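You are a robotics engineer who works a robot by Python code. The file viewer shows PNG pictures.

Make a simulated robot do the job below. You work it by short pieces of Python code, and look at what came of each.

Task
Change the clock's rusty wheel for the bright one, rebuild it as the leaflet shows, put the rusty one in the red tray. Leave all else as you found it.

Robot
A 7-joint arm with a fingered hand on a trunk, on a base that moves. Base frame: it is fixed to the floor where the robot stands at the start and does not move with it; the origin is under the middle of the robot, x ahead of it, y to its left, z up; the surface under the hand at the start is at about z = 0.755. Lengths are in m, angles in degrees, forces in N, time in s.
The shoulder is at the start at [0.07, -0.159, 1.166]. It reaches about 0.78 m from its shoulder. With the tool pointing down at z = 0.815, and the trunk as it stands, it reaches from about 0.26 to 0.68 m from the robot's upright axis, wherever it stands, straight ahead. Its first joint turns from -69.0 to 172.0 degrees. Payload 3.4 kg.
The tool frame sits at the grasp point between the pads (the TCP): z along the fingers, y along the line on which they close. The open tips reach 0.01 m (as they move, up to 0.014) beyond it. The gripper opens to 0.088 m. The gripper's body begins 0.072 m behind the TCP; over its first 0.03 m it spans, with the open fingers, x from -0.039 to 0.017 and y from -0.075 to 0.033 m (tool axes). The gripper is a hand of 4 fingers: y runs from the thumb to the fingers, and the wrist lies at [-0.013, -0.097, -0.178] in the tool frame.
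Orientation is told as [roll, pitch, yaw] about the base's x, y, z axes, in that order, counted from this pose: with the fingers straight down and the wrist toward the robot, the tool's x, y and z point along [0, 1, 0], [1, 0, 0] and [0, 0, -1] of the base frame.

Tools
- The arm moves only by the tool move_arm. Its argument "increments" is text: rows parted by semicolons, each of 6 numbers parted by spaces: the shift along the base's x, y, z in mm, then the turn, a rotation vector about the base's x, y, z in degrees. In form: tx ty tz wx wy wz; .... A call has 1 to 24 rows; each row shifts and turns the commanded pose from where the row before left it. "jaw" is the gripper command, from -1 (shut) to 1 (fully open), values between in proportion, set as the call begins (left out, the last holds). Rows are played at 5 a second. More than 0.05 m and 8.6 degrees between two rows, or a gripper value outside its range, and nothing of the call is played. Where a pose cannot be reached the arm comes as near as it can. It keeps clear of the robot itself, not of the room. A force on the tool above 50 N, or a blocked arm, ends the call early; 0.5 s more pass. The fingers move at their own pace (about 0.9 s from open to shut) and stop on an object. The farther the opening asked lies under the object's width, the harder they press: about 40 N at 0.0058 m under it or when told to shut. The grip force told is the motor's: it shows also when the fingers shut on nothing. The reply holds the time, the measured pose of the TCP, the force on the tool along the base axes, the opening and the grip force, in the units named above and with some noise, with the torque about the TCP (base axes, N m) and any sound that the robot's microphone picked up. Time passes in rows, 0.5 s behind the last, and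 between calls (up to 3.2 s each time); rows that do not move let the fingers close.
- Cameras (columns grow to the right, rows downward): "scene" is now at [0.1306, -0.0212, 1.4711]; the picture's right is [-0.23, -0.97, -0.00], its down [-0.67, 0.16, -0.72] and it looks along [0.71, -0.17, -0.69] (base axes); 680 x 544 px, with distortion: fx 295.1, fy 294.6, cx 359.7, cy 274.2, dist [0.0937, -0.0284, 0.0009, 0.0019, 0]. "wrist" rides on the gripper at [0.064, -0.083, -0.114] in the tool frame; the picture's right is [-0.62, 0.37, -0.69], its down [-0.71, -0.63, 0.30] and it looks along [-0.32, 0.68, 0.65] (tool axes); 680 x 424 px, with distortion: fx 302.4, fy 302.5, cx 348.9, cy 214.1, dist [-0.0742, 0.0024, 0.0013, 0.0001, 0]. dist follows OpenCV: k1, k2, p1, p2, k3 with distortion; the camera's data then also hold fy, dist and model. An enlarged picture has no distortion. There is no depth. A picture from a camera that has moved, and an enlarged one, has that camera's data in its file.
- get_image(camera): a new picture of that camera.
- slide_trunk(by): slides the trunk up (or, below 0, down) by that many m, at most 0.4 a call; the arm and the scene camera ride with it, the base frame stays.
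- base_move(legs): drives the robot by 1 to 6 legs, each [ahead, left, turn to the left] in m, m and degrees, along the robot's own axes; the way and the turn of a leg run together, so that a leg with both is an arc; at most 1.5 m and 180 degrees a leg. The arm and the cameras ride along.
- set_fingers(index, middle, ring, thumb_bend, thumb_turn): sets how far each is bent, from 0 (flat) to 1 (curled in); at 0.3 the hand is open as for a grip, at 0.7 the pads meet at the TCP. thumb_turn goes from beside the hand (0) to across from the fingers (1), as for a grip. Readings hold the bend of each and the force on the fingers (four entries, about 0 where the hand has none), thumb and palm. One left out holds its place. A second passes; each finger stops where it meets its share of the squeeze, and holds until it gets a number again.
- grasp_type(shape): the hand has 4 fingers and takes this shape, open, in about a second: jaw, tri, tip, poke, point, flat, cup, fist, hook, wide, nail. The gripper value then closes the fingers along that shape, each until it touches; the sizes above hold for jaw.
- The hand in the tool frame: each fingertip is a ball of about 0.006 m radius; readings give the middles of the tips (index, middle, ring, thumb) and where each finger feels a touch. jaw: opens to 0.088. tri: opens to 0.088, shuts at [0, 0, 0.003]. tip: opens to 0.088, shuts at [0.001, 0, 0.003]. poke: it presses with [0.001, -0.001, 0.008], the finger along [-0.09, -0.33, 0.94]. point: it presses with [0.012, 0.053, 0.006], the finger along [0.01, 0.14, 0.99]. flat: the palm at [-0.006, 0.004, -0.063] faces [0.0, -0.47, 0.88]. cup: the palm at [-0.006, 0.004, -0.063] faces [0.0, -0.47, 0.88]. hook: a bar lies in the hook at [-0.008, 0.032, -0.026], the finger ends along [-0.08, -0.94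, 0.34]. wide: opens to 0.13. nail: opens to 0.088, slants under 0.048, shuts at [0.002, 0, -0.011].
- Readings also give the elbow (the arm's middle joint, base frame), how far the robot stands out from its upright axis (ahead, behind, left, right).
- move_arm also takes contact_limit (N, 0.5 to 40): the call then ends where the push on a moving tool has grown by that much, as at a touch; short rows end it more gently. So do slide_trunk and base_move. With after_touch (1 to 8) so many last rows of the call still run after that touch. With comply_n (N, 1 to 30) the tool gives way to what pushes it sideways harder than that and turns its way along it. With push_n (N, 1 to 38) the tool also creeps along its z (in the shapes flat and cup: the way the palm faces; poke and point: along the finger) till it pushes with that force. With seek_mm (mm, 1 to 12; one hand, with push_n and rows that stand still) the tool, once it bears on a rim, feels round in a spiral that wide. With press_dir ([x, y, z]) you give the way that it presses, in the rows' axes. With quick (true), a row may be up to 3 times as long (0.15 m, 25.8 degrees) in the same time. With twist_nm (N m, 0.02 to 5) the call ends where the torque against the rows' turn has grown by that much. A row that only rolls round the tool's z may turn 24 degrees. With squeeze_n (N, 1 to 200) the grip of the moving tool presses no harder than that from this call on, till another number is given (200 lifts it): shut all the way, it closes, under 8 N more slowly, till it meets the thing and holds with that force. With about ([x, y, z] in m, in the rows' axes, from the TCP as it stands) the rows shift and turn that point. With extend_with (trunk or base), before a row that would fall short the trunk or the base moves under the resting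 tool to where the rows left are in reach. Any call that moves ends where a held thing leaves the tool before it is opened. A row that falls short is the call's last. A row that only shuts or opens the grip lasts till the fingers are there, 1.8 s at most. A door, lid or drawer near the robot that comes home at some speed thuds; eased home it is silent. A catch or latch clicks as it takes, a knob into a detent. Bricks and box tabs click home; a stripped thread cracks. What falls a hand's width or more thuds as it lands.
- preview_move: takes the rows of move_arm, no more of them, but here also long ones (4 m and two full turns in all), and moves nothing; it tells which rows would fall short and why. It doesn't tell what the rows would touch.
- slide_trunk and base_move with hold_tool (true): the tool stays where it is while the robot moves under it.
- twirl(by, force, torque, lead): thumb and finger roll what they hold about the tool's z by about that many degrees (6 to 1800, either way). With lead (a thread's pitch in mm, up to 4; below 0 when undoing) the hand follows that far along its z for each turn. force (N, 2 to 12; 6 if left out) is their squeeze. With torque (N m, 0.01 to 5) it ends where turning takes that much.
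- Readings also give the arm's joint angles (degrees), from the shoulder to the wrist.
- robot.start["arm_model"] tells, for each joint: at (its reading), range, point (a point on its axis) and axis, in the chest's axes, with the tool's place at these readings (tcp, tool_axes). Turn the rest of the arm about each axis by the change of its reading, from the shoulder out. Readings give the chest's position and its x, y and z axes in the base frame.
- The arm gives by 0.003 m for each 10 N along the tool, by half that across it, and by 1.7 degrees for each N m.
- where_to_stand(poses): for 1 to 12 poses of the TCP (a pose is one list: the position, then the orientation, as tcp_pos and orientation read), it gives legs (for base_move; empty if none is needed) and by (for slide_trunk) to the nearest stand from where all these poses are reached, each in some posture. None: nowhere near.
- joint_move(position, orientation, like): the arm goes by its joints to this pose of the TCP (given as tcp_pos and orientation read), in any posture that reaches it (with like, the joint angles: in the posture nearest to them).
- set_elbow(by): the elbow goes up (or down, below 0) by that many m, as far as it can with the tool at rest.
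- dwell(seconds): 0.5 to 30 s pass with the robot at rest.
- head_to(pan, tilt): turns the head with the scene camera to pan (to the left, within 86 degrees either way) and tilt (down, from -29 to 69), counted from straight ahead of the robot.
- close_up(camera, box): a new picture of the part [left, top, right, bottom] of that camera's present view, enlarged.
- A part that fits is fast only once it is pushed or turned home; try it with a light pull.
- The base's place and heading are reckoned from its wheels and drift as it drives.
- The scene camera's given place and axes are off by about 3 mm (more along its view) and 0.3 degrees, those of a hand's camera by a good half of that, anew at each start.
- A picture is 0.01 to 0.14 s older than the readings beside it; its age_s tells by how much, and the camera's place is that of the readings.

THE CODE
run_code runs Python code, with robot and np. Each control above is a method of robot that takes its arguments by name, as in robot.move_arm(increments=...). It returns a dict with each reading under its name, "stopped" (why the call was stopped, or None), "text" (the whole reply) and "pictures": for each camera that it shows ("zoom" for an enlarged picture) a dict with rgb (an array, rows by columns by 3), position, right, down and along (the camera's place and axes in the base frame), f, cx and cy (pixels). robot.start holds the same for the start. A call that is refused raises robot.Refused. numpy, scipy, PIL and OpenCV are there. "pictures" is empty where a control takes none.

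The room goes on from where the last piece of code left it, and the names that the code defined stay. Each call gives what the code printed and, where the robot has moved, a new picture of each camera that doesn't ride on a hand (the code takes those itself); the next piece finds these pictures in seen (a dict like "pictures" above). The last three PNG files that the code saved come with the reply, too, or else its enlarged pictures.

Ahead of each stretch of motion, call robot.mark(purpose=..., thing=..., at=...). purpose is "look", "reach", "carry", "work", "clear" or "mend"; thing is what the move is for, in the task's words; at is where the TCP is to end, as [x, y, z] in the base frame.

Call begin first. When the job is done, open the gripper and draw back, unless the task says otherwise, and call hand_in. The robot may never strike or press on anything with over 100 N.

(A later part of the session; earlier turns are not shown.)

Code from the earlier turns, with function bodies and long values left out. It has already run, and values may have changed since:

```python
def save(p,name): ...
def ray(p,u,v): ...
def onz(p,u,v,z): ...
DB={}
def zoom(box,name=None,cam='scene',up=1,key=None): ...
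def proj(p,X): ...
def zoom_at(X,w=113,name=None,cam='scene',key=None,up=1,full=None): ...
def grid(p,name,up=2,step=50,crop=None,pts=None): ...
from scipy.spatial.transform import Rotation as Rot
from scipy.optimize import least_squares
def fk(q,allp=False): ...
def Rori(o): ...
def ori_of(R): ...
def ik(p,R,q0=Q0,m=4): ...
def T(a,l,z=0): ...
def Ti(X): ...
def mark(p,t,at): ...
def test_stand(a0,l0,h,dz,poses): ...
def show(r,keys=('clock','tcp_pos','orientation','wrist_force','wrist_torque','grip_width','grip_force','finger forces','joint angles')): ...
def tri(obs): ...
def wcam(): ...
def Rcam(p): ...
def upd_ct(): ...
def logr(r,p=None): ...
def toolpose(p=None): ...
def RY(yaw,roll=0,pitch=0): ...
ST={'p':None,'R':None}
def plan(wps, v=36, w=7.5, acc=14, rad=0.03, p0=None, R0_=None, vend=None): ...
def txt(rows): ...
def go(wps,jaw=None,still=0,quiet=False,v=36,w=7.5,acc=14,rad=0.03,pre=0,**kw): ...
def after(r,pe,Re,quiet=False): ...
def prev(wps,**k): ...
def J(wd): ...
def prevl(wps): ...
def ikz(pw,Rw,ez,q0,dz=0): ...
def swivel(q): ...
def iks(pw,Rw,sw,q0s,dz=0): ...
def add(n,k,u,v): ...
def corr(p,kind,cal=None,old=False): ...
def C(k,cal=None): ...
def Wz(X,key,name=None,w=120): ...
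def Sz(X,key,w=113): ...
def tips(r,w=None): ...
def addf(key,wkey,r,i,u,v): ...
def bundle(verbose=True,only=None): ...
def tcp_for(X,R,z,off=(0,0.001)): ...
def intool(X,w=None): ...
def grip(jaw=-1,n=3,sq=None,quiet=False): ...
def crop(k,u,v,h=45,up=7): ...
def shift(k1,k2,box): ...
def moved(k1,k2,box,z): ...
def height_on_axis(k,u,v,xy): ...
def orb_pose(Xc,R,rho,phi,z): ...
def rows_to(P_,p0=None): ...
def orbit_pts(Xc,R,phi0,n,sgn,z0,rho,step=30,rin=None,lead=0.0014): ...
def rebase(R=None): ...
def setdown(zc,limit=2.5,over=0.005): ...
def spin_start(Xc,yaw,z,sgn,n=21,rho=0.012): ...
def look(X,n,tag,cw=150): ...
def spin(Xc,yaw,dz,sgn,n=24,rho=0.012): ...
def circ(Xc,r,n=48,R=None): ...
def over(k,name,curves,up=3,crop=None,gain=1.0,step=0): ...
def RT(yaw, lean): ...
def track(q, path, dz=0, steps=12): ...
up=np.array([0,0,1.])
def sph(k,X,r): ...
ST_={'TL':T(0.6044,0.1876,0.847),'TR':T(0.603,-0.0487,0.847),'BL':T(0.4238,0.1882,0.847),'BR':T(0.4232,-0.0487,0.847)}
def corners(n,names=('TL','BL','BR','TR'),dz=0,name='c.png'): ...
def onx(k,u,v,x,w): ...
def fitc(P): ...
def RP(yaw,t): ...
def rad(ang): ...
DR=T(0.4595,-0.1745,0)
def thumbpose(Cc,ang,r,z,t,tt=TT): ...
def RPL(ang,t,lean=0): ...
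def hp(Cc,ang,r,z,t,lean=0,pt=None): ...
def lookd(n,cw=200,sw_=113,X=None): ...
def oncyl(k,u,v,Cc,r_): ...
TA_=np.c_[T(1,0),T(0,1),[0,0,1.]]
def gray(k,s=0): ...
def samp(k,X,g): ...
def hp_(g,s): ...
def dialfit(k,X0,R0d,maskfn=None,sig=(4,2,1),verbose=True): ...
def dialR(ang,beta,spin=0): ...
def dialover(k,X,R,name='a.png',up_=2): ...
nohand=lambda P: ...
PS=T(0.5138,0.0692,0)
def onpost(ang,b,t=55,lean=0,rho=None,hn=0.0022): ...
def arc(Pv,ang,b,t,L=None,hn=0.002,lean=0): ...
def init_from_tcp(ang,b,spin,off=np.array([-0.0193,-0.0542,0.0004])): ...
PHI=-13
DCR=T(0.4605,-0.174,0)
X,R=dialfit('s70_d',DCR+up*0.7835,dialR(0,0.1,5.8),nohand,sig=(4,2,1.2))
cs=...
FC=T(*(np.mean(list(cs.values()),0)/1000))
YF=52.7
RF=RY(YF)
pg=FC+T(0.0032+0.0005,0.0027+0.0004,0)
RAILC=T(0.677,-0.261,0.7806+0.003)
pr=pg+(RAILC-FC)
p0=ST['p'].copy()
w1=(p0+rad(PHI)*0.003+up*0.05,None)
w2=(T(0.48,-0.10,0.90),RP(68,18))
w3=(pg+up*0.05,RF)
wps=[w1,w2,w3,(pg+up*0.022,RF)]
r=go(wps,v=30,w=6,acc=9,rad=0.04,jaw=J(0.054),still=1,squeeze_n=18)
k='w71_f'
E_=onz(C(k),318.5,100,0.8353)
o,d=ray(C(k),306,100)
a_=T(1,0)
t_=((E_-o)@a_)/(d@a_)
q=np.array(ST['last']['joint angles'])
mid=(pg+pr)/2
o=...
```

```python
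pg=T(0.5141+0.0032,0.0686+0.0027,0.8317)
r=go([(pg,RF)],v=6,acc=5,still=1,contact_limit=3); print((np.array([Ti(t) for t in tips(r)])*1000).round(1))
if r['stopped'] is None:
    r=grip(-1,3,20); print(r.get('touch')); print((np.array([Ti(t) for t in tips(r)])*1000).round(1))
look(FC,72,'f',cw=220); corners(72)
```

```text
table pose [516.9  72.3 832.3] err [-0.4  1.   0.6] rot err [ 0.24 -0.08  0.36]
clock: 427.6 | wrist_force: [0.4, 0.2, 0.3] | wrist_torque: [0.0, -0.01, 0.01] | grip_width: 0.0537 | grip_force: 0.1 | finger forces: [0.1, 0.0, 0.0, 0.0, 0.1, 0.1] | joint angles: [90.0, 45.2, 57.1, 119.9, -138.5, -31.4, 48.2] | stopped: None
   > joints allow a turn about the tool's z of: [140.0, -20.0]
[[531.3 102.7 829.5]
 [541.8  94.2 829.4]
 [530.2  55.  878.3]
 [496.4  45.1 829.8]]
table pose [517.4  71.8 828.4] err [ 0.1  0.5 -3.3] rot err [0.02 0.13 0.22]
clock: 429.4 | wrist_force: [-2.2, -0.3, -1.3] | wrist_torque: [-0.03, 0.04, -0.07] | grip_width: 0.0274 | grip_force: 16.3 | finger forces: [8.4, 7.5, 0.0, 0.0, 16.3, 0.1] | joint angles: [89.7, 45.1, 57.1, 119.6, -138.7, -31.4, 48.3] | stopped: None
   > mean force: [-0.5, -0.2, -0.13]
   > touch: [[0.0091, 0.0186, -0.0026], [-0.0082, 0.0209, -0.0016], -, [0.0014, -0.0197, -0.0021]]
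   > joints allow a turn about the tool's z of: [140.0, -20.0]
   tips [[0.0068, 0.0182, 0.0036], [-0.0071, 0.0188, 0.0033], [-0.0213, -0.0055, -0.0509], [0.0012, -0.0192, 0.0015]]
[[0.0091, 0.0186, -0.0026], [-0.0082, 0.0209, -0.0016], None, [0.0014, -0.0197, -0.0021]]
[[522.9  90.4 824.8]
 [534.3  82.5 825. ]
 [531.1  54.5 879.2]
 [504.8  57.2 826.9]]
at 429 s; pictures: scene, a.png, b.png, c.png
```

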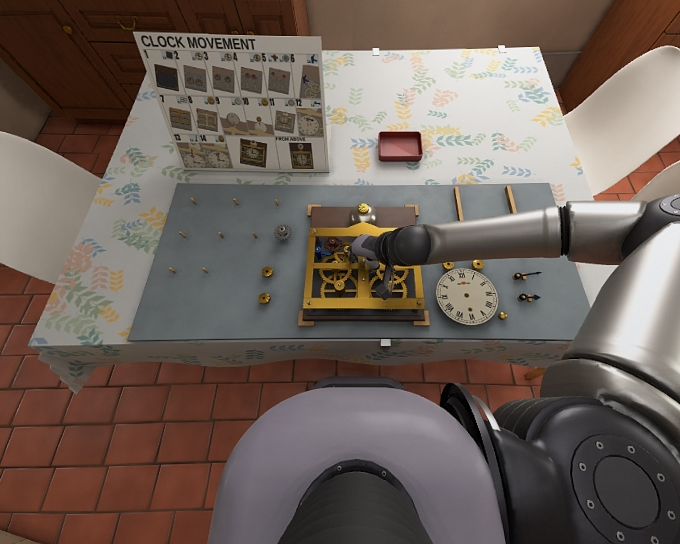

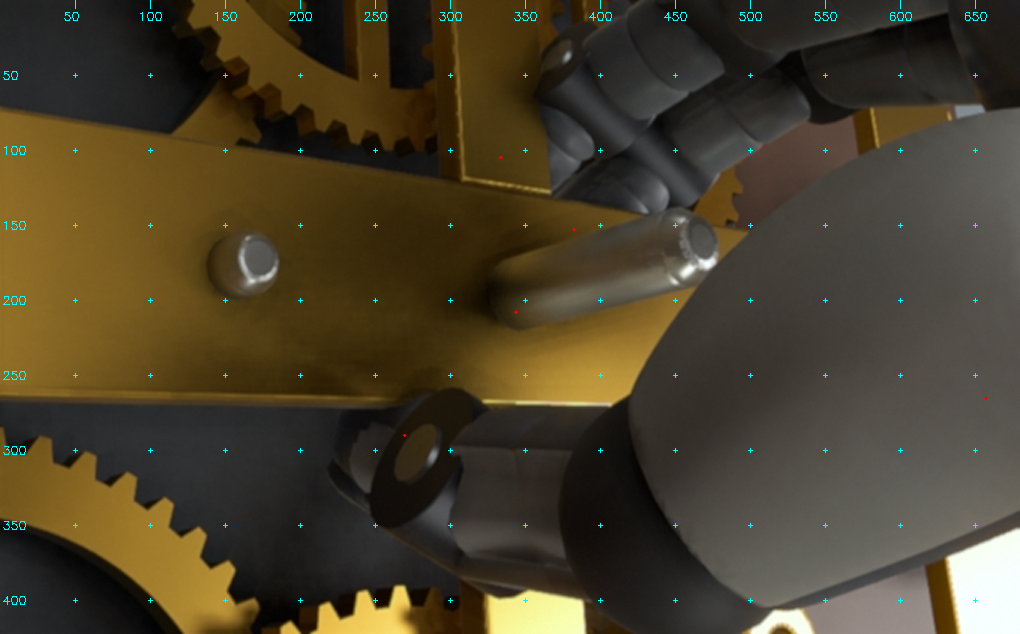

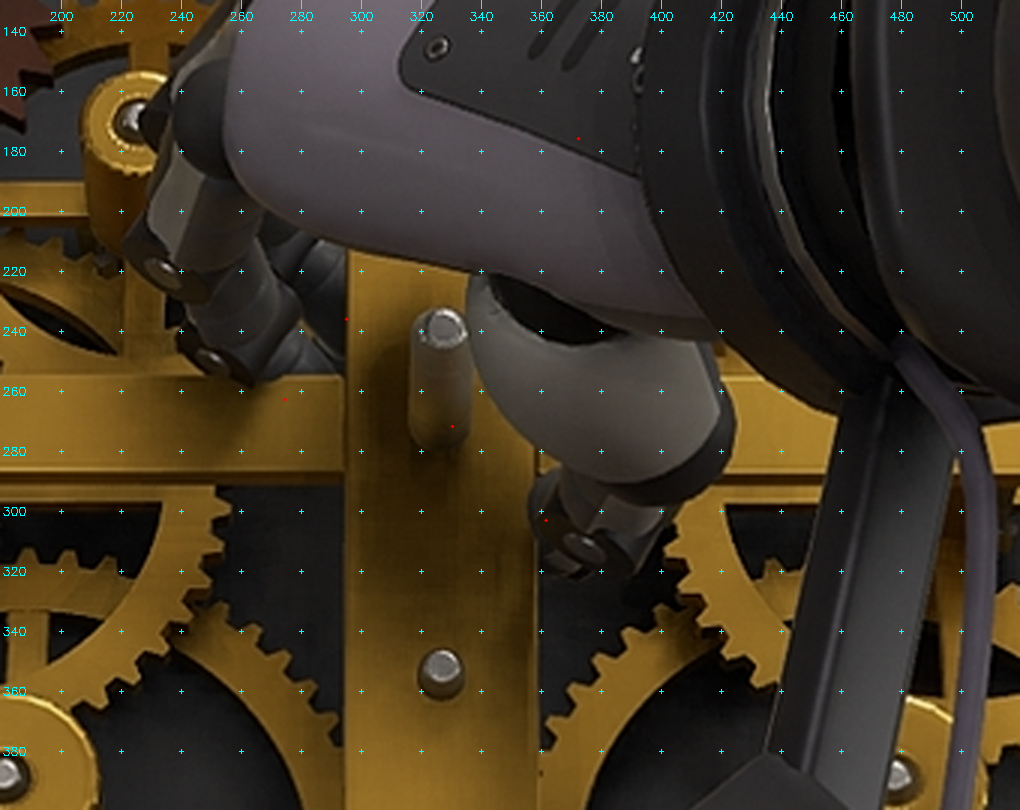

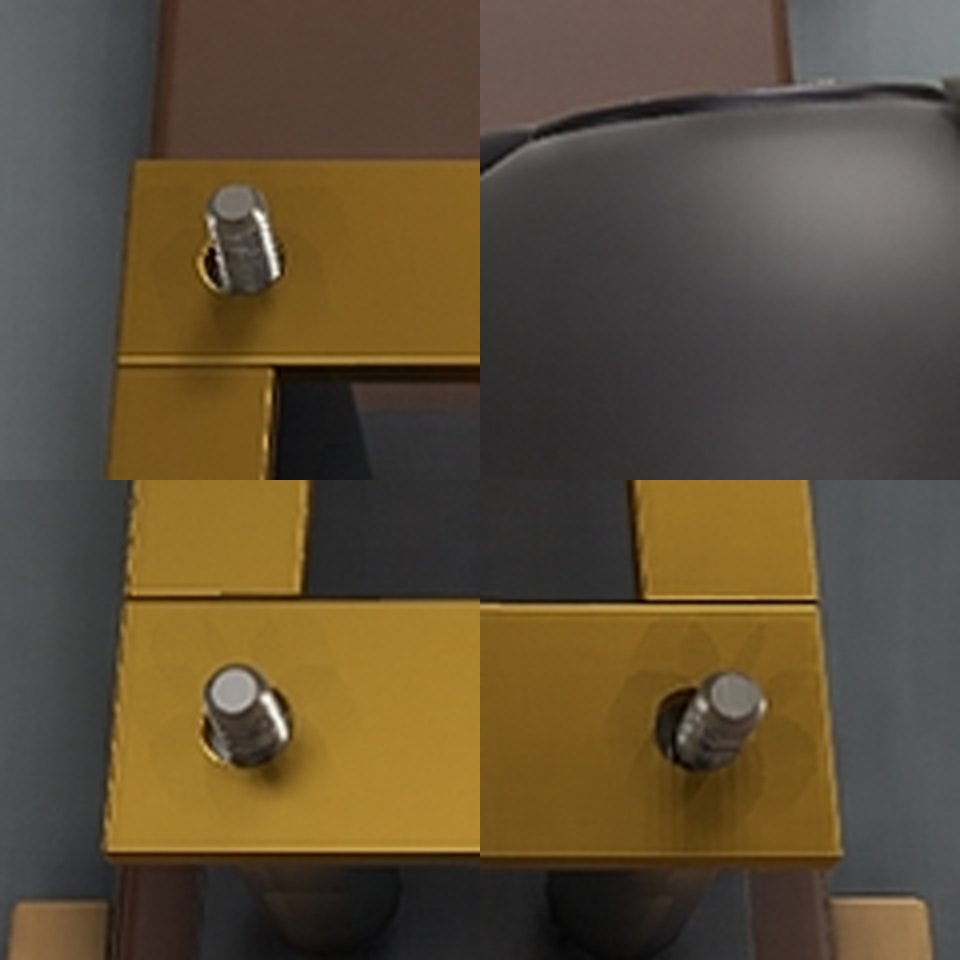

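```python
mark('carry','frame',pr)
r=go([(ST['p']+up*0.008,None)],v=2.5,acc=2.5,still=3,contact_limit=16); print(r['fingertips'],r.get('touch')); print((np.array([Ti(t) for t in tips(r)])*1000).round(1))
look(FC+up*0.005,73,'f',cw=220); corners(73)
```

```text
table pose [516.9  71.1 837.1] err [-0.4 -0.2 -2.6] rot err [ 0.19  0.25 -0.05]
clock: 431.4 | wrist_force: [-4.2, -0.9, -8.4] | wrist_torque: [-0.06, 0.08, -0.2] | grip_width: 0.0245 | grip_force: 19.6 | finger forces: [9.2, 6.5, 0.1, 0.1, 22.1, 0.0] | joint angles: [91.1, 45.5, 57.0, 120.7, -137.3, -32.0, 48.1] | stopped: None
   > mean force: [-3.86, -2.09, -7.72]
   > touch: [[0.0092, 0.0188, -0.0046], [-0.0078, 0.0214, -0.0064], -, [0.0004, -0.0177, -0.0031]]
   > joints allow a turn about the tool's z of: [140.0, -20.0]
[[0.0056, 0.0166, 0.0022], [-0.0066, 0.0149, 0.0018], [-0.0215, -0.004, -0.055], [0.0019, -0.0195, 0.0027]] [[0.0092, 0.0188, -0.0046], [-0.0078, 0.0214, -0.0064], None, [0.0004, -0.0177, -0.0031]]
[[522.6  87.7 834.9]
 [531.2  79.  835.2]
 [531.9  54.8 891.9]
 [503.6  56.8 834.4]]
at 431 s; pictures: scene, a.png, b.png, c.png
```

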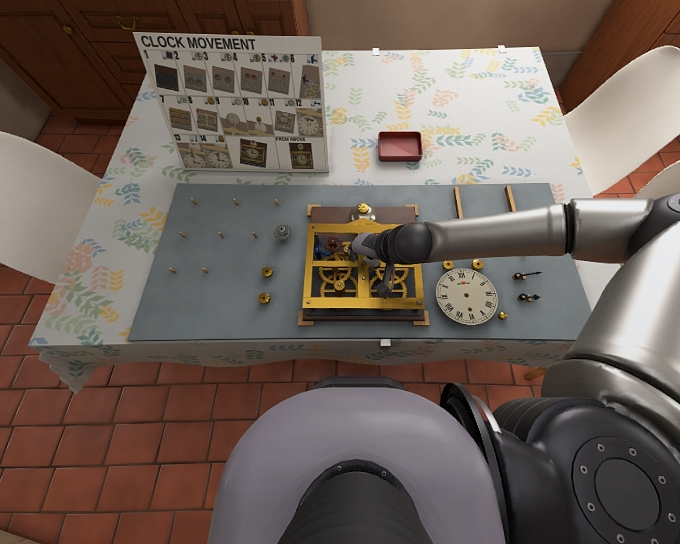

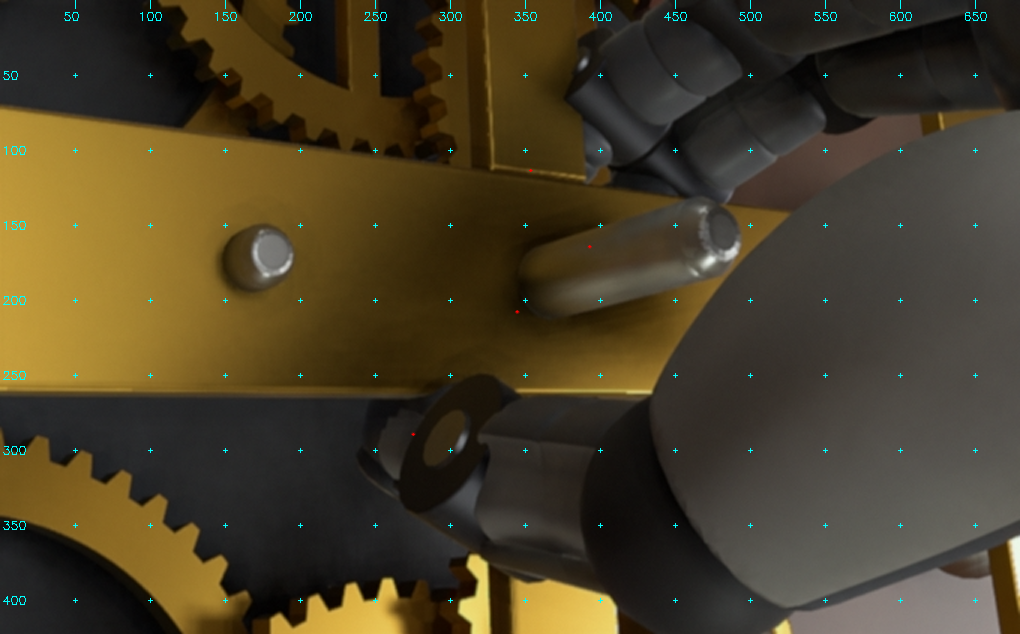

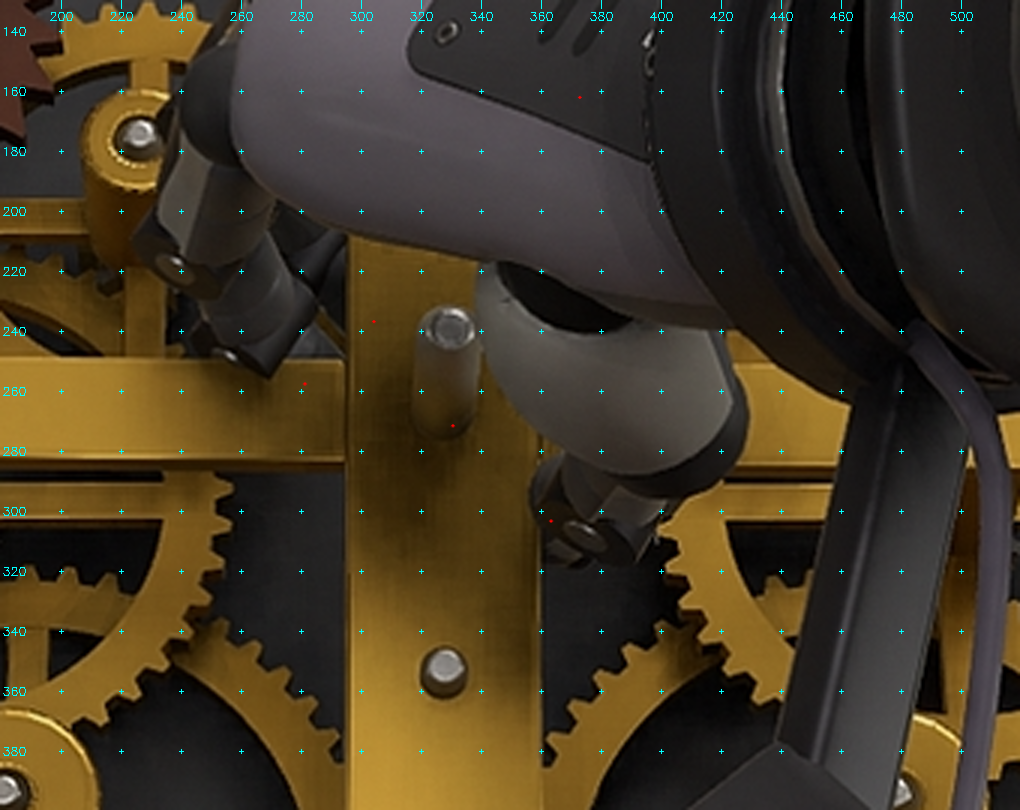

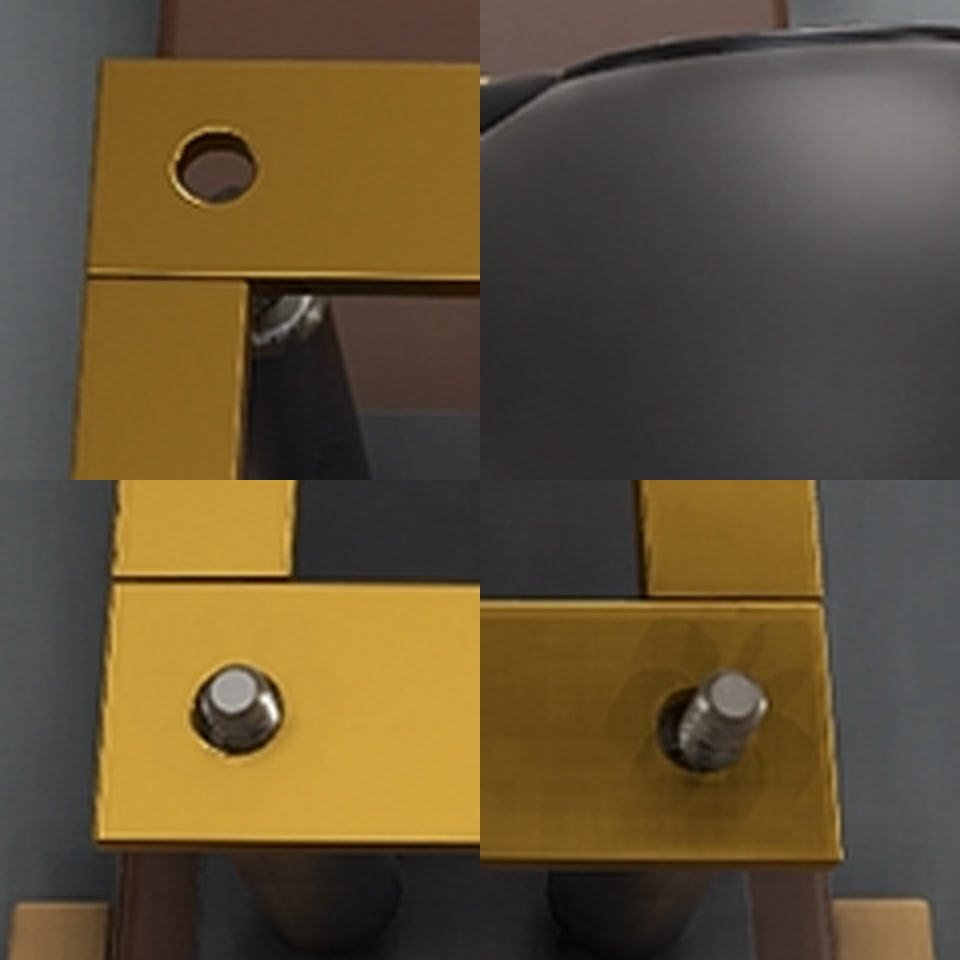

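```python
RF2=RP(YF,-3.5); yh=RF[:,1]
p1=ST['p']-yh*0.0028+up*0.003
r=go([(p1,RF2),(p1+up*0.019,None)],v=3,w=1.2,acc=2,rad=0.002,still=3,contact_limit=9); print(r['fingertips'],r.get('touch'))
look(FC+up*0.027,74,'f',cw=220)
p=Sz(FC+up*0.027,'s74_all',w=150); grid(p,'b.png',up=2)
```

```text
table pose [514.3  67.9 857.9] err [-1.3 -1.2 -3.8] rot err [ 0.29 -0.03 -0.54]
clock: 434.4 | wrist_force: [-6.1, -1.5, -10.0] | wrist_torque: [0.13, -0.1, -0.33] | grip_width: 0.022 | grip_force: 20.1 | finger forces: [10.4, 3.0, 0.1, 0.0, 27.1, 0.1] | joint angles: [97.4, 44.3, 55.4, 122.5, -128.2, -34.8, 45.2] | stopped: None
   > mean force: [-5.87, -2.06, -10.42]
   > touch: [[0.0104, 0.0215, -0.0078], [-0.0087, 0.0226, -0.0091], -, [-0.0009, -0.017, -0.0001]]
   > joints allow a turn about the tool's z of: [140.0, -10.0]
[[0.0065, 0.0157, 0.0017], [-0.0076, 0.0131, 0.0006], [-0.0215, -0.004, -0.055], [0.0003, -0.0187, 0.0016]] [[0.0104, 0.0215, -0.0078], [-0.0087, 0.0226, -0.0091], None, [-0.0009, -0.017, -0.0001]]
at 434 s; pictures: scene, a.png, b.png
```

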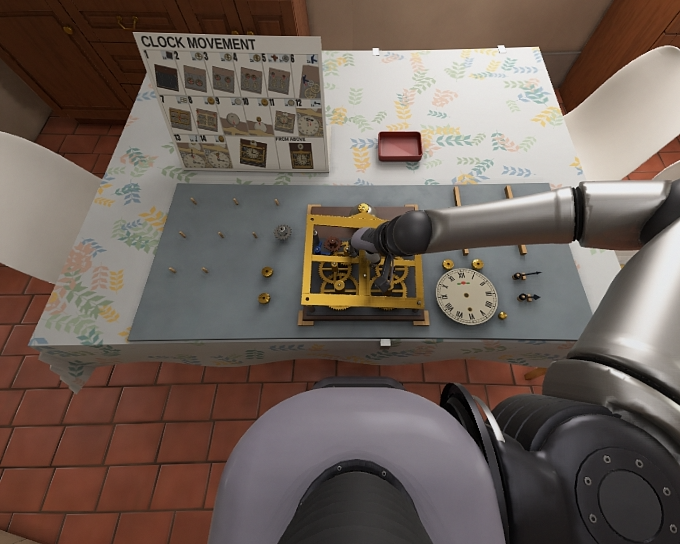

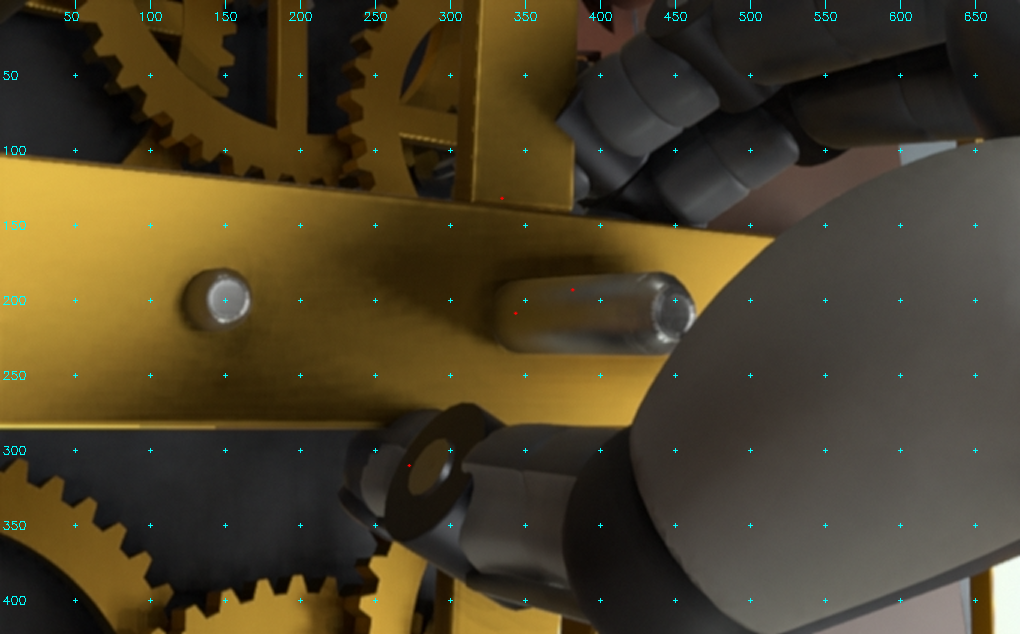

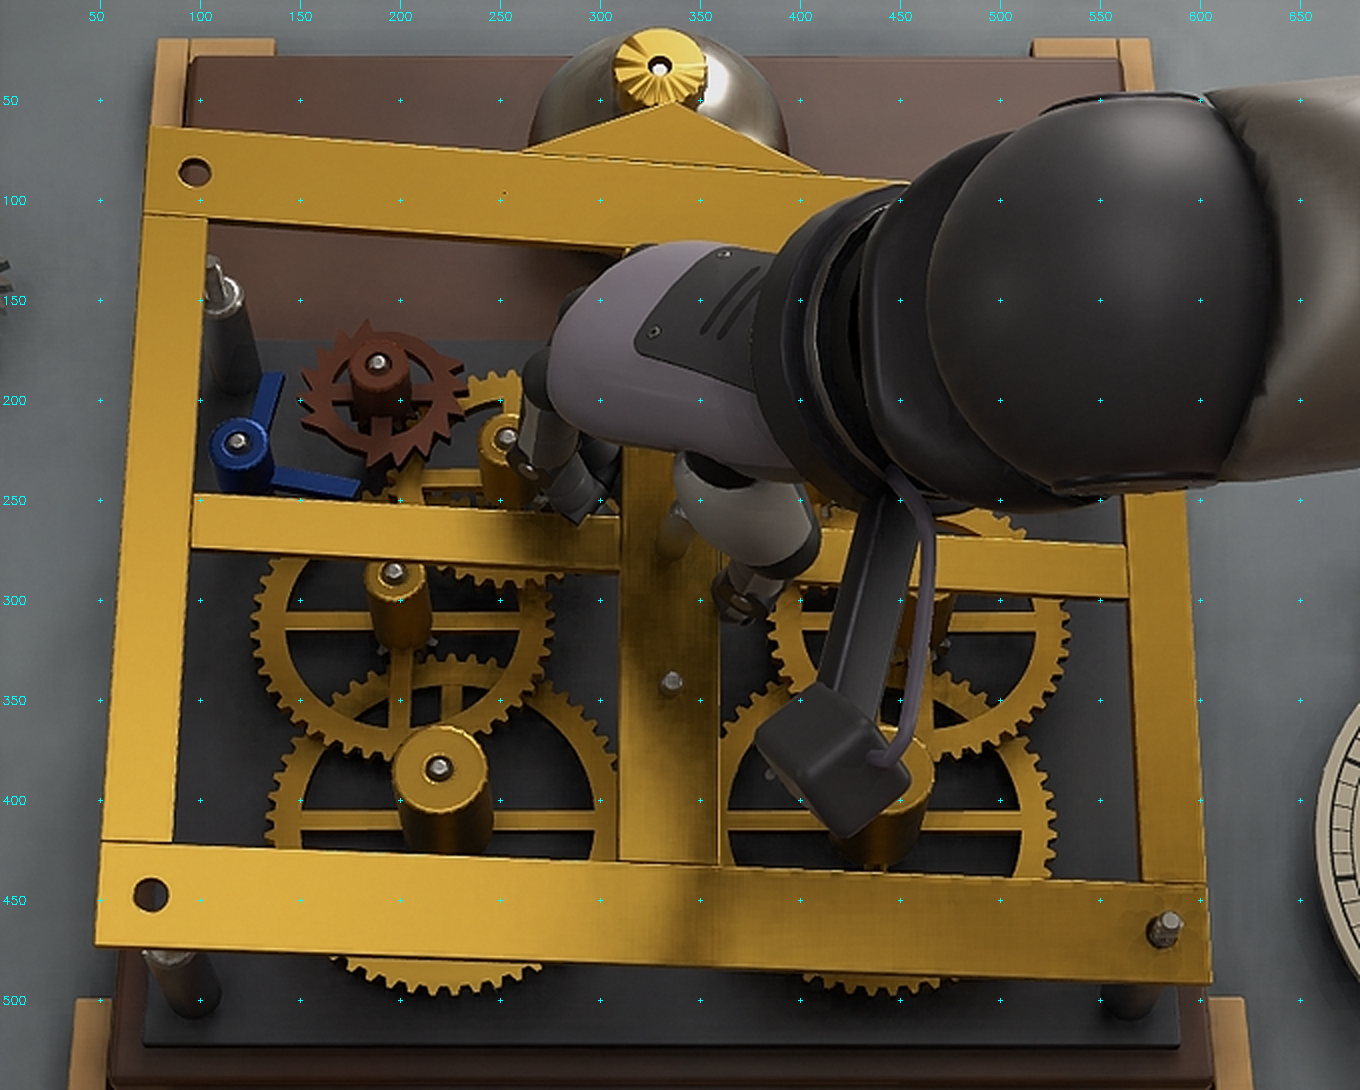

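```python
k='s70_c'
Fs={n:(Ti(onz(C(k),*uv,0.8353)-FC)*1000).round(1) for n,uv in dict(oTL=(10.5,41),oTR=(652.5,43),apex=(329.5,4.5),iTL=(41,92.5),iTR=(618.5,93.7),iBR=(648,466),iBL=(15.5,465)).items()}; print(Fs)
k='s58_c'
print({n:(Ti(onz(C(k),*uv,0.8353))*1000).round(1) for n,uv in dict(oTL=(13,49),oTR=(654.5,51.5),bottom=(334,535.5)).items()})
FMOD=dict(hTL=(90.2,118.3),hBL=(-90.2,118.3),hBR=(-90.2,-118.3),hTR=(90.2,-118.3),oTL=(103.2,131.2),oBL=(-103.2,131.2),oBR=(-103.2,-131.2),oTR=(103.2,-131.2),apex=(121.5,0),pin=(-34.3,0,3.2),post=(0,0,27.8))
def framefit(obs,X0,verbose=True):
    def f(x):
        R=Rot.from_rotvec(np.radians(x[3:])).as_matrix(); o=[]
        for k,n,uv in obs:
            m=np.r_[FMOD[n],0][:3]/1000; o+=list(proj(C(k),X0+TA_@(x[:3]/1000+R@m))[0]-uv)
        return np.array(o)
    s=least_squares(f,np.zeros(6)); x=s.x; R=Rot.from_rotvec(np.radians(x[3:])).as_matrix(); X=X0+TA_@x[:3]/1000
    if verbose:
        print('centre',(Ti(X)*1000).round(1),'rot(a,l,z)',x[3:].round(2),'rms px',np.sqrt(np.mean(s.fun**2)).round(2))
        for n in ('TL','TR','BL','BR'):
            h=X+TA_@R@np.r_[FMOD['h'+n],0]/1000; print('  ',n,'hole top - stud tip',(Ti(h-ST_[n])*1000).round(1))
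    return X,TA_@R
k='s74_all'
X,R=framefit([(k,'hTL',(97,85.5)),(k,'hBL',(75.5,447)),(k,'hBR',(582,465)),(k,'oTL',(74.5,63.5)),(k,'oBL',(47,471)),(k,'oBR',(605.5,489)),(k,'apex',(339,51.5)),(k,'pin',(335.5,340))],FC+up*0.03)
print('studs now',{n:(Ti(onz(C(k),*uv,0.847))*1000).round(1) for n,uv in dict(TL=(106,131),BR=(585.5,459.5)).items()})
print('in tool',intool(X),(toolpose(ST['w'])[1].T@R).round(2))
```

```text
{'oTL': array([102.4, 127.7,   0. ]), 'oTR': array([ 101.3, -129.7,    0. ]), 'apex': array([119.7,  -0.3,  -0. ]), 'iTL': array([ 78.4, 114. ,   0. ]), 'iTR': array([  77.6, -114.3,    0. ]), 'iBR': array([ -78.1, -113.6,    0. ]), 'iBL': array([-77.5, 114. ,   0. ])}
{'oTL': array([616.6, 196.5, 835.3]), 'oTR': array([615.2, -61. , 835.3]), 'bottom': array([412.9,  69.2, 835.3])}
centre [514.8  68.  859.2] rot(a,l,z) [ 7.87 -6.63 -0.1 ] rms px 1.84
   TL hole top - stud tip [-0.7 -3.3 38.8]
   TR hole top - stud tip [ 2.2 -1.3  6.4]
   BL hole top - stud tip [ 0.7 -2.1 18. ]
   BR hole top - stud tip [  2.8   0.4 -14.3]
studs now {'TL': array([603.5, 186.4, 847. ]), 'BR': array([423.5, -48.1, 847. ])}
in tool [-0.35  0.33 -1.34] [[-0.79  0.61  0.01]
 [ 0.59  0.77 -0.23]
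 [-0.15 -0.18 -0.97]]
at 434 s; pictures: none, as the robot has not moved
```

```python
FMOD.update(hTL=(90,118),hBL=(-90,118),hBR=(-90,-118),hTR=(90,-118),oTL=(101.8,128.7),oBL=(-101.8,128.7),oBR=(-101.8,-128.7),oTR=(101.8,-128.7),apex=(119.7,0))
mark('mend','frame',ST['p']+T(-0.0037,-0.0021,0))
r=go([(ST['p']+T(-0.0037,-0.0021,0),None)],v=1.5,acc=1.5,still=4); print(r['fingertips'],r.get('touch'))
look(FC+up*0.027,75,'f',cw=220)
p=Sz(FC+up*0.027,'s75_all',w=150); grid(p,'b.png',up=2)
```

```text
table pose [512.5  66.4 858.4] err [ 0.6 -0.5 -3.3] rot err [ 0.11 -0.1  -0.32]
clock: 436.1 | wrist_force: [-1.7, 1.5, -9.2] | wrist_torque: [0.07, 0.01, -0.35] | grip_width: 0.0224 | grip_force: 20.1 | finger forces: [12.8, 4.7, 0.0, 0.0, 24.5, 0.0] | joint angles: [97.5, 44.9, 55.4, 123.2, -128.7, -35.1, 45.4] | stopped: None
   > mean force: [-1.74, 1.58, -8.67]
   > touch: [[0.0101, 0.0227, -0.0076], [-0.0086, 0.0237, -0.0094], -, [-0.0012, -0.0154, 0.0001]]
   > joints allow a turn about the tool's z of: [140.0, -10.0]
[[0.006, 0.0156, 0.0025], [-0.0073, 0.0135, 0.0019], [-0.0215, -0.004, -0.055], [0.0001, -0.0177, 0.0024]] [[0.0101, 0.0227, -0.0076], [-0.0086, 0.0237, -0.0094], None, [-0.0012, -0.0154, 0.0001]]
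at 436 s; pictures: scene, a.png, b.png
```

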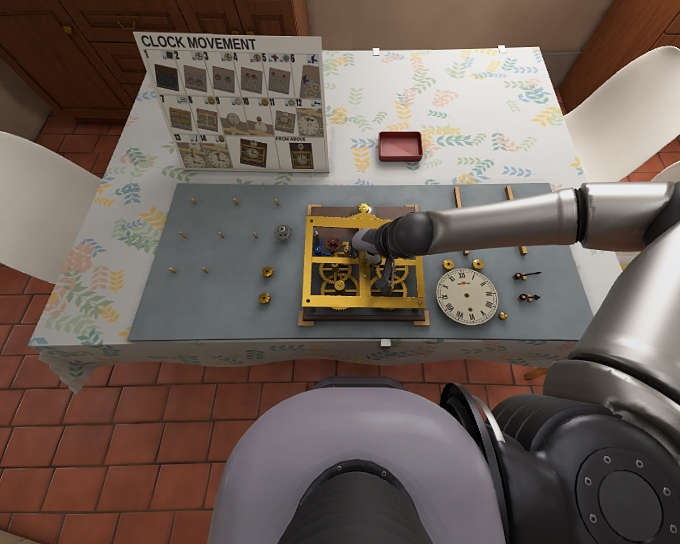

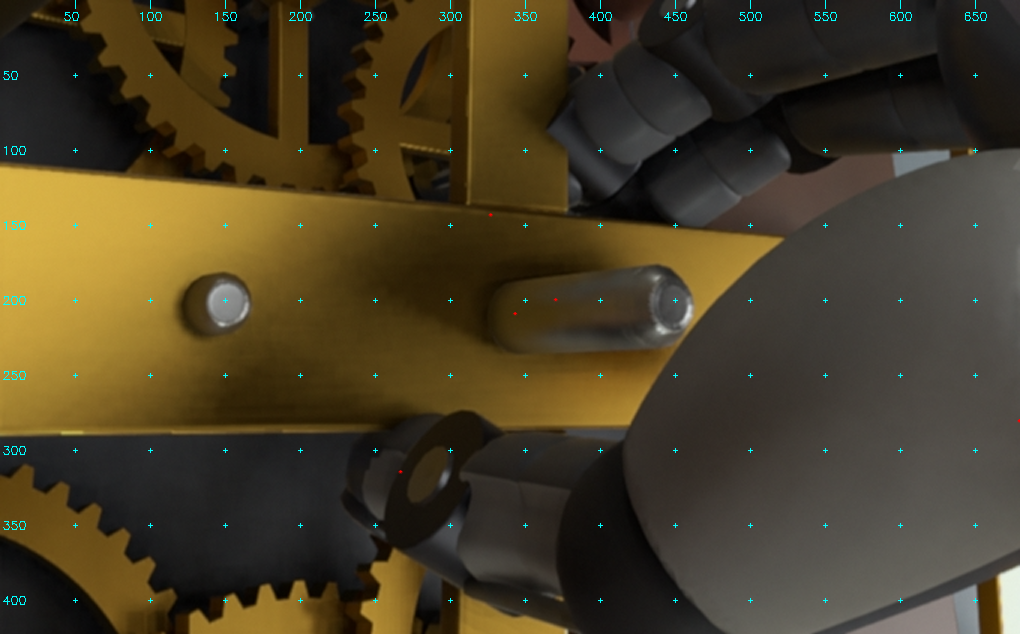

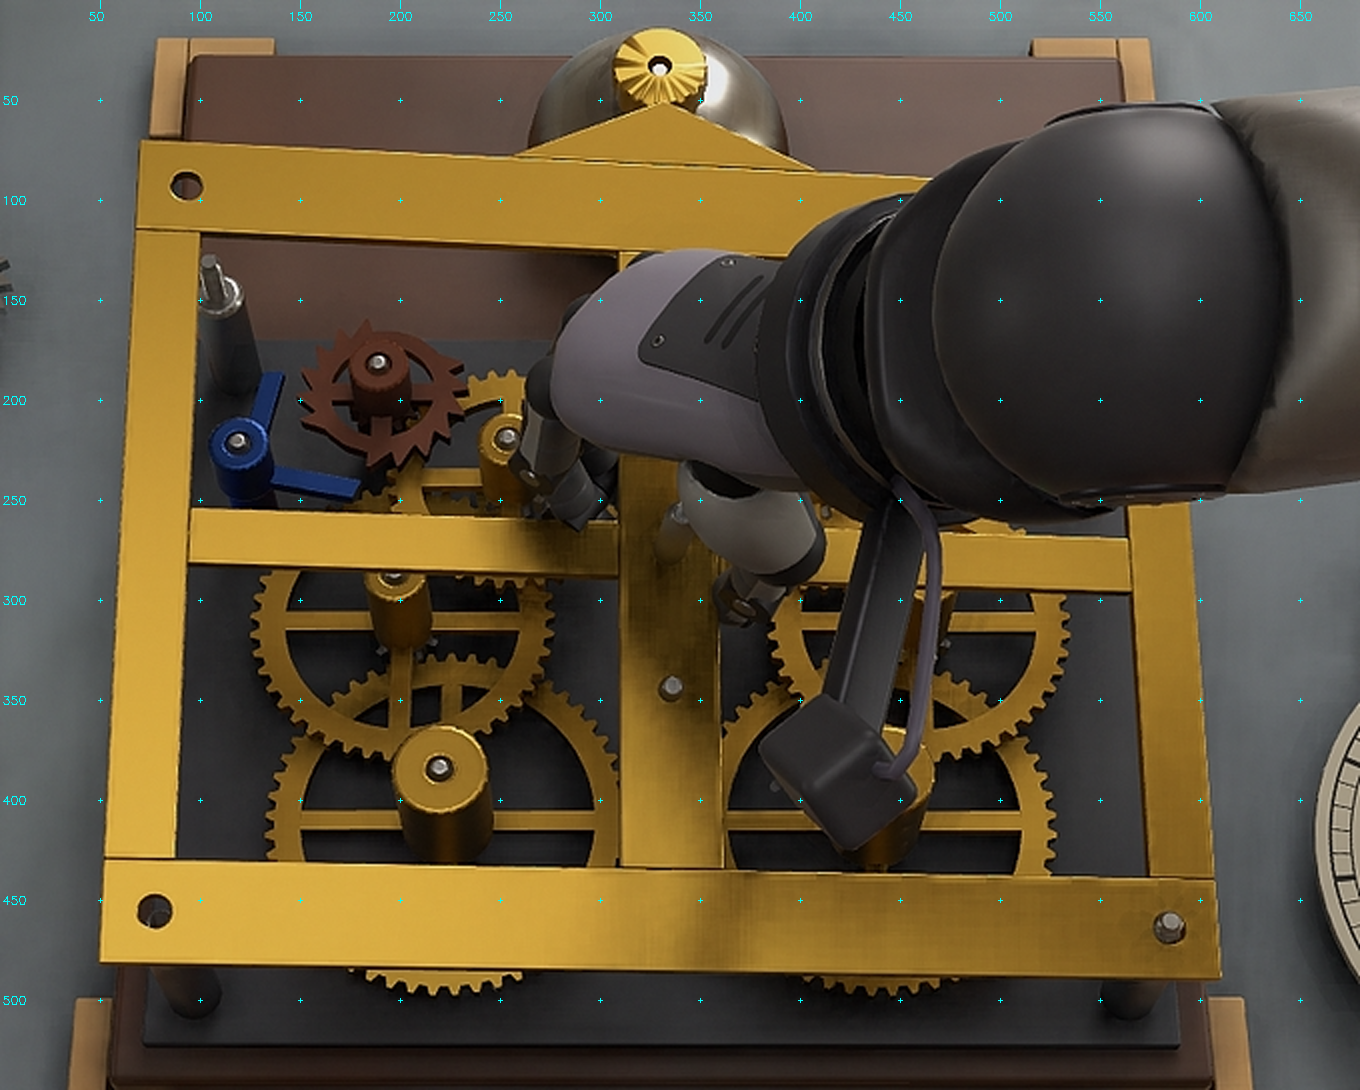

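```python
k='s75_all'
X,R=framefit([(k,'hTL',(93,92.5)),(k,'hBL',(77,455.5)),(k,'hBR',(584.5,463.5)),(k,'oTL',(70,70.5)),(k,'oBL',(50,480)),(k,'oBR',(610.5,487)),(k,'apex',(333.5,51)),(k,'pin',(336,342))],FC+up*0.03)
RF3=RP(YF-3,-8)
Xc=ST['p']+ST['R']@np.array([0,-0.002,-0.002])
p1=Xc-RF3@np.array([0,-0.002,-0.002])+up*0.003+T(-0.0005,0.0005,0)
mark('carry','frame',pr)
r=go([(p1,RF3)],v=1.5,w=1.0,acc=1.5,still=4); print(r['fingertips'],r.get('touch'))
look(FC+up*0.03,76,'f',cw=220)
p=Sz(FC+up*0.027,'s76_all',w=150); grid(p,'b.png',up=2)
```

```text
centre [510.3  68.7 866.5] rot(a,l,z) [ 6.29 -7.14  0.7 ] rms px 0.95
   TL hole top - stud tip [-7.  -1.1 43.6]
   TR hole top - stud tip [-1.1  0.6 17.9]
   BL hole top - stud tip [-5.  -2.7 21.1]
   BR hole top - stud tip [ 0.1 -0.3 -4.5]
table pose [509.5  67.  861.5] err [-1.9 -0.3 -3. ] rot err [ 0.36  0.04 -0.46]
clock: 438.6 | wrist_force: [-0.8, 1.6, -9.0] | wrist_torque: [0.1, 0.0, -0.29] | grip_width: 0.0224 | grip_force: 20.2 | finger forces: [11.9, 5.5, 0.0, 0.0, 23.1, 0.0] | joint angles: [99.4, 41.8, 55.4, 122.4, -123.2, -39.4, 46.8] | stopped: None
   > mean force: [-1.54, 1.43, -8.8]
   > touch: [[0.0094, 0.0214, -0.0083], [-0.0086, 0.0251, -0.0099], -, [-0.0031, -0.0155, -0.0004]]
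   > joints allow a turn about the tool's z of: [140.0, -10.0]
[[0.006, 0.0156, 0.0025], [-0.0071, 0.0149, 0.0027], [-0.0215, -0.004, -0.055], [-0.0023, -0.0168, 0.001]] [[0.0094, 0.0214, -0.0083], [-0.0086, 0.0251, -0.0099], None, [-0.0031, -0.0155, -0.0004]]
at 439 s; pictures: scene, a.png, b.png
```

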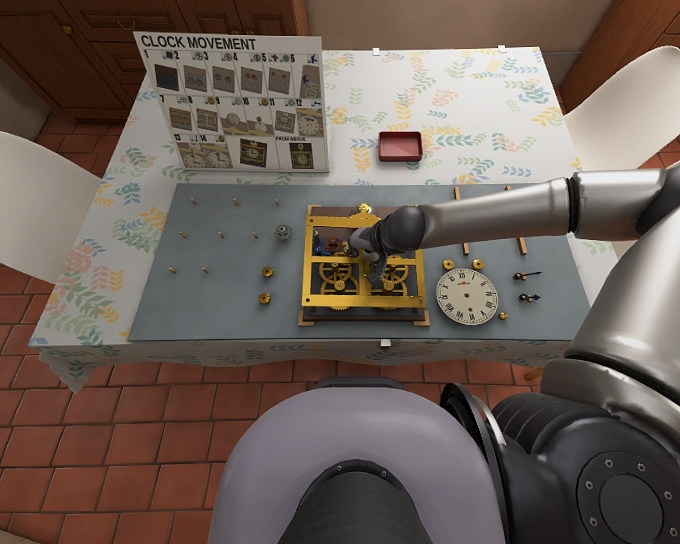

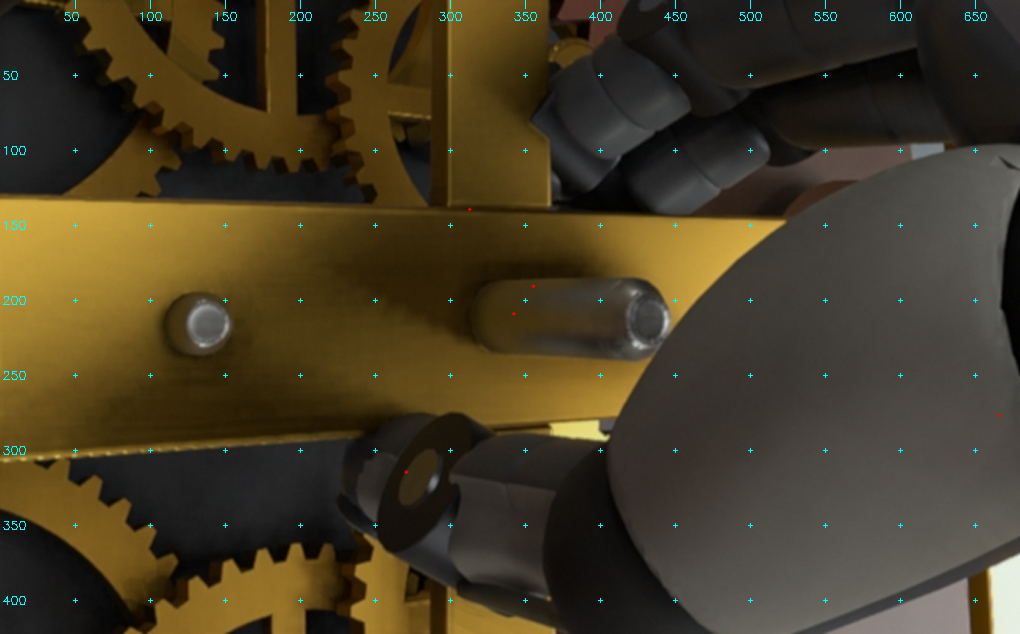

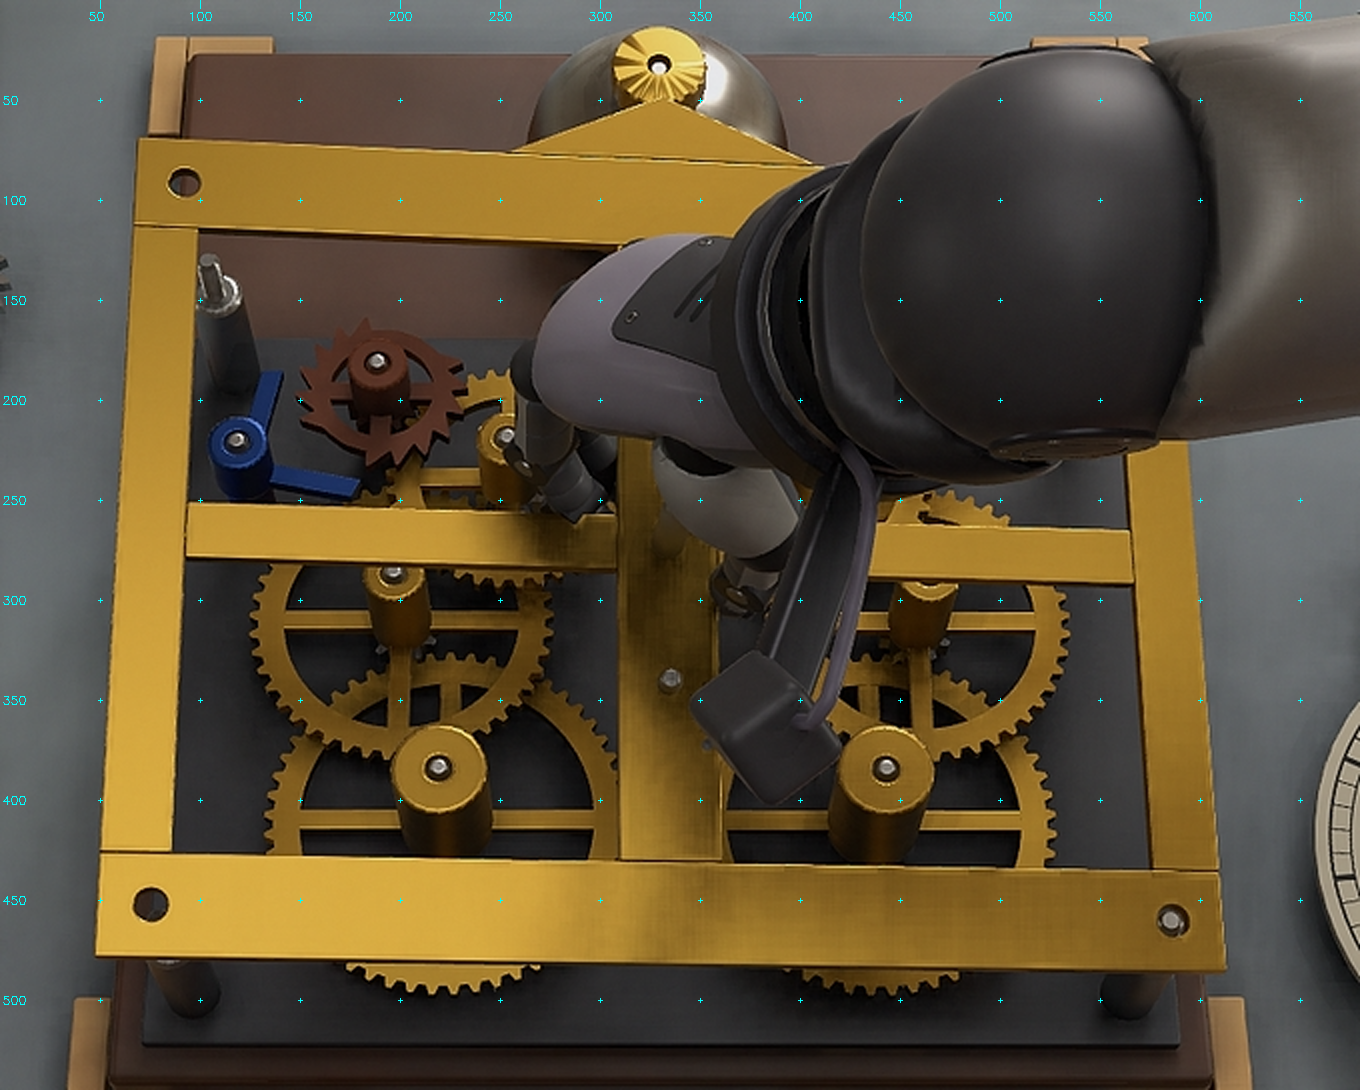

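```python
k='s76_all'
X,R=framefit([(k,'hTL',(92,91)),(k,'hBL',(75,452)),(k,'hBR',(586.5,459.5)),(k,'oTL',(69,69)),(k,'oBL',(47.5,477)),(k,'oBR',(612.5,483.5)),(k,'apex',(331,49)),(k,'pin',(335.5,338)),('w76_f','pin',(138.5,215.5)),('w76_f','post',(433,213))],FC+up*0.03)
print('in tool',intool(X),(toolpose(ST['w'])[1].T@R).round(2))
k='s70_c'
X,R=framefit([(k,'oTL',(10.5,41)),(k,'oTR',(652.5,43)),(k,'apex',(329.5,4.5)),(k,'pin',(331.3,351)),(k,'post',(332,238.5)),(k,'hBR',(662.5,495)),(k,'hTR',(625.5,67.5))],FC)
```

```text
centre [511.2  68.9 866.2] rot(a,l,z) [ 6.13 -6.92  0.76] rms px 1.66
   TL hole top - stud tip [-6.2 -0.8 42.5]
   TR hole top - stud tip [-0.1  0.9 17.6]
   BL hole top - stud tip [-4.2 -2.6 20.7]
   BR hole top - stud tip [ 1.  -0.3 -4.2]
in tool [-0.03  1.95 -4.94] [[-0.75  0.66  0.03]
 [ 0.63  0.72 -0.29]
 [-0.21 -0.2  -0.96]]
centre [515.1  68.8 833.5] rot(a,l,z) [-0.18 -0.09 -0.19] rms px 0.96
   TL hole top - stud tip [  1.1  -1.1 -13.7]
   TR hole top - stud tip [  1.7  -0.8 -13. ]
   BL hole top - stud tip [  1.7  -1.1 -14. ]
   BR hole top - stud tip [  1.5  -0.2 -13.3]
at 439 s; pictures: none, as the robot has not moved
```

```python
mark('mend','frame',ST['p']+T(0.003,0,-0.033))
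r=go([(ST['p']+T(0.001,-0.0008,-0.008),None),(ST['p']+T(0.0022,-0.0012,-0.018),None)],v=3,acc=2,rad=0.002,still=2,contact_limit=6); print(r['fingertips'],r.get('touch'))
DB['w77']=ST['w']; Wz(FC+up*0.015,'w77_f',w=220); grid(DB['w77_f'],'a.png',up=1.5)
p=Sz(FC+up*0.027,'s77_all',w=150); grid(p,'b.png',up=2)
```

```text
table pose [513.6  66.2 847.4] err [0.  0.1 0.8] rot err [ 0.04  0.18 -0.47]
clock: 440.9 | wrist_force: [-0.8, 0.7, -7.6] | wrist_torque: [-0.06, 0.12, -0.18] | grip_width: 0.022 | grip_force: 20.1 | finger forces: [14.0, 9.4, 0.0, 0.0, 23.0, 0.0] | joint angles: [97.5, 40.7, 54.8, 120.3, -124.8, -38.4, 47.1] | stopped: None
   > mean force: [-1.88, 0.47, -7.37]
   > touch: [[0.0108, 0.023, -0.0076], [-0.0087, 0.0264, -0.0093], -, [-0.0007, -0.0141, 0.0013]]
   > joints allow a turn about the tool's z of: [140.0, -10.0]
[[0.0072, 0.0166, 0.0032], [-0.0069, 0.0168, 0.0034], [-0.0215, -0.004, -0.055], [-0.0012, -0.0169, 0.001]] [[0.0108, 0.023, -0.0076], [-0.0087, 0.0264, -0.0093], None, [-0.0007, -0.0141, 0.0013]]
at 441 s; pictures: scene, a.png, b.png
```

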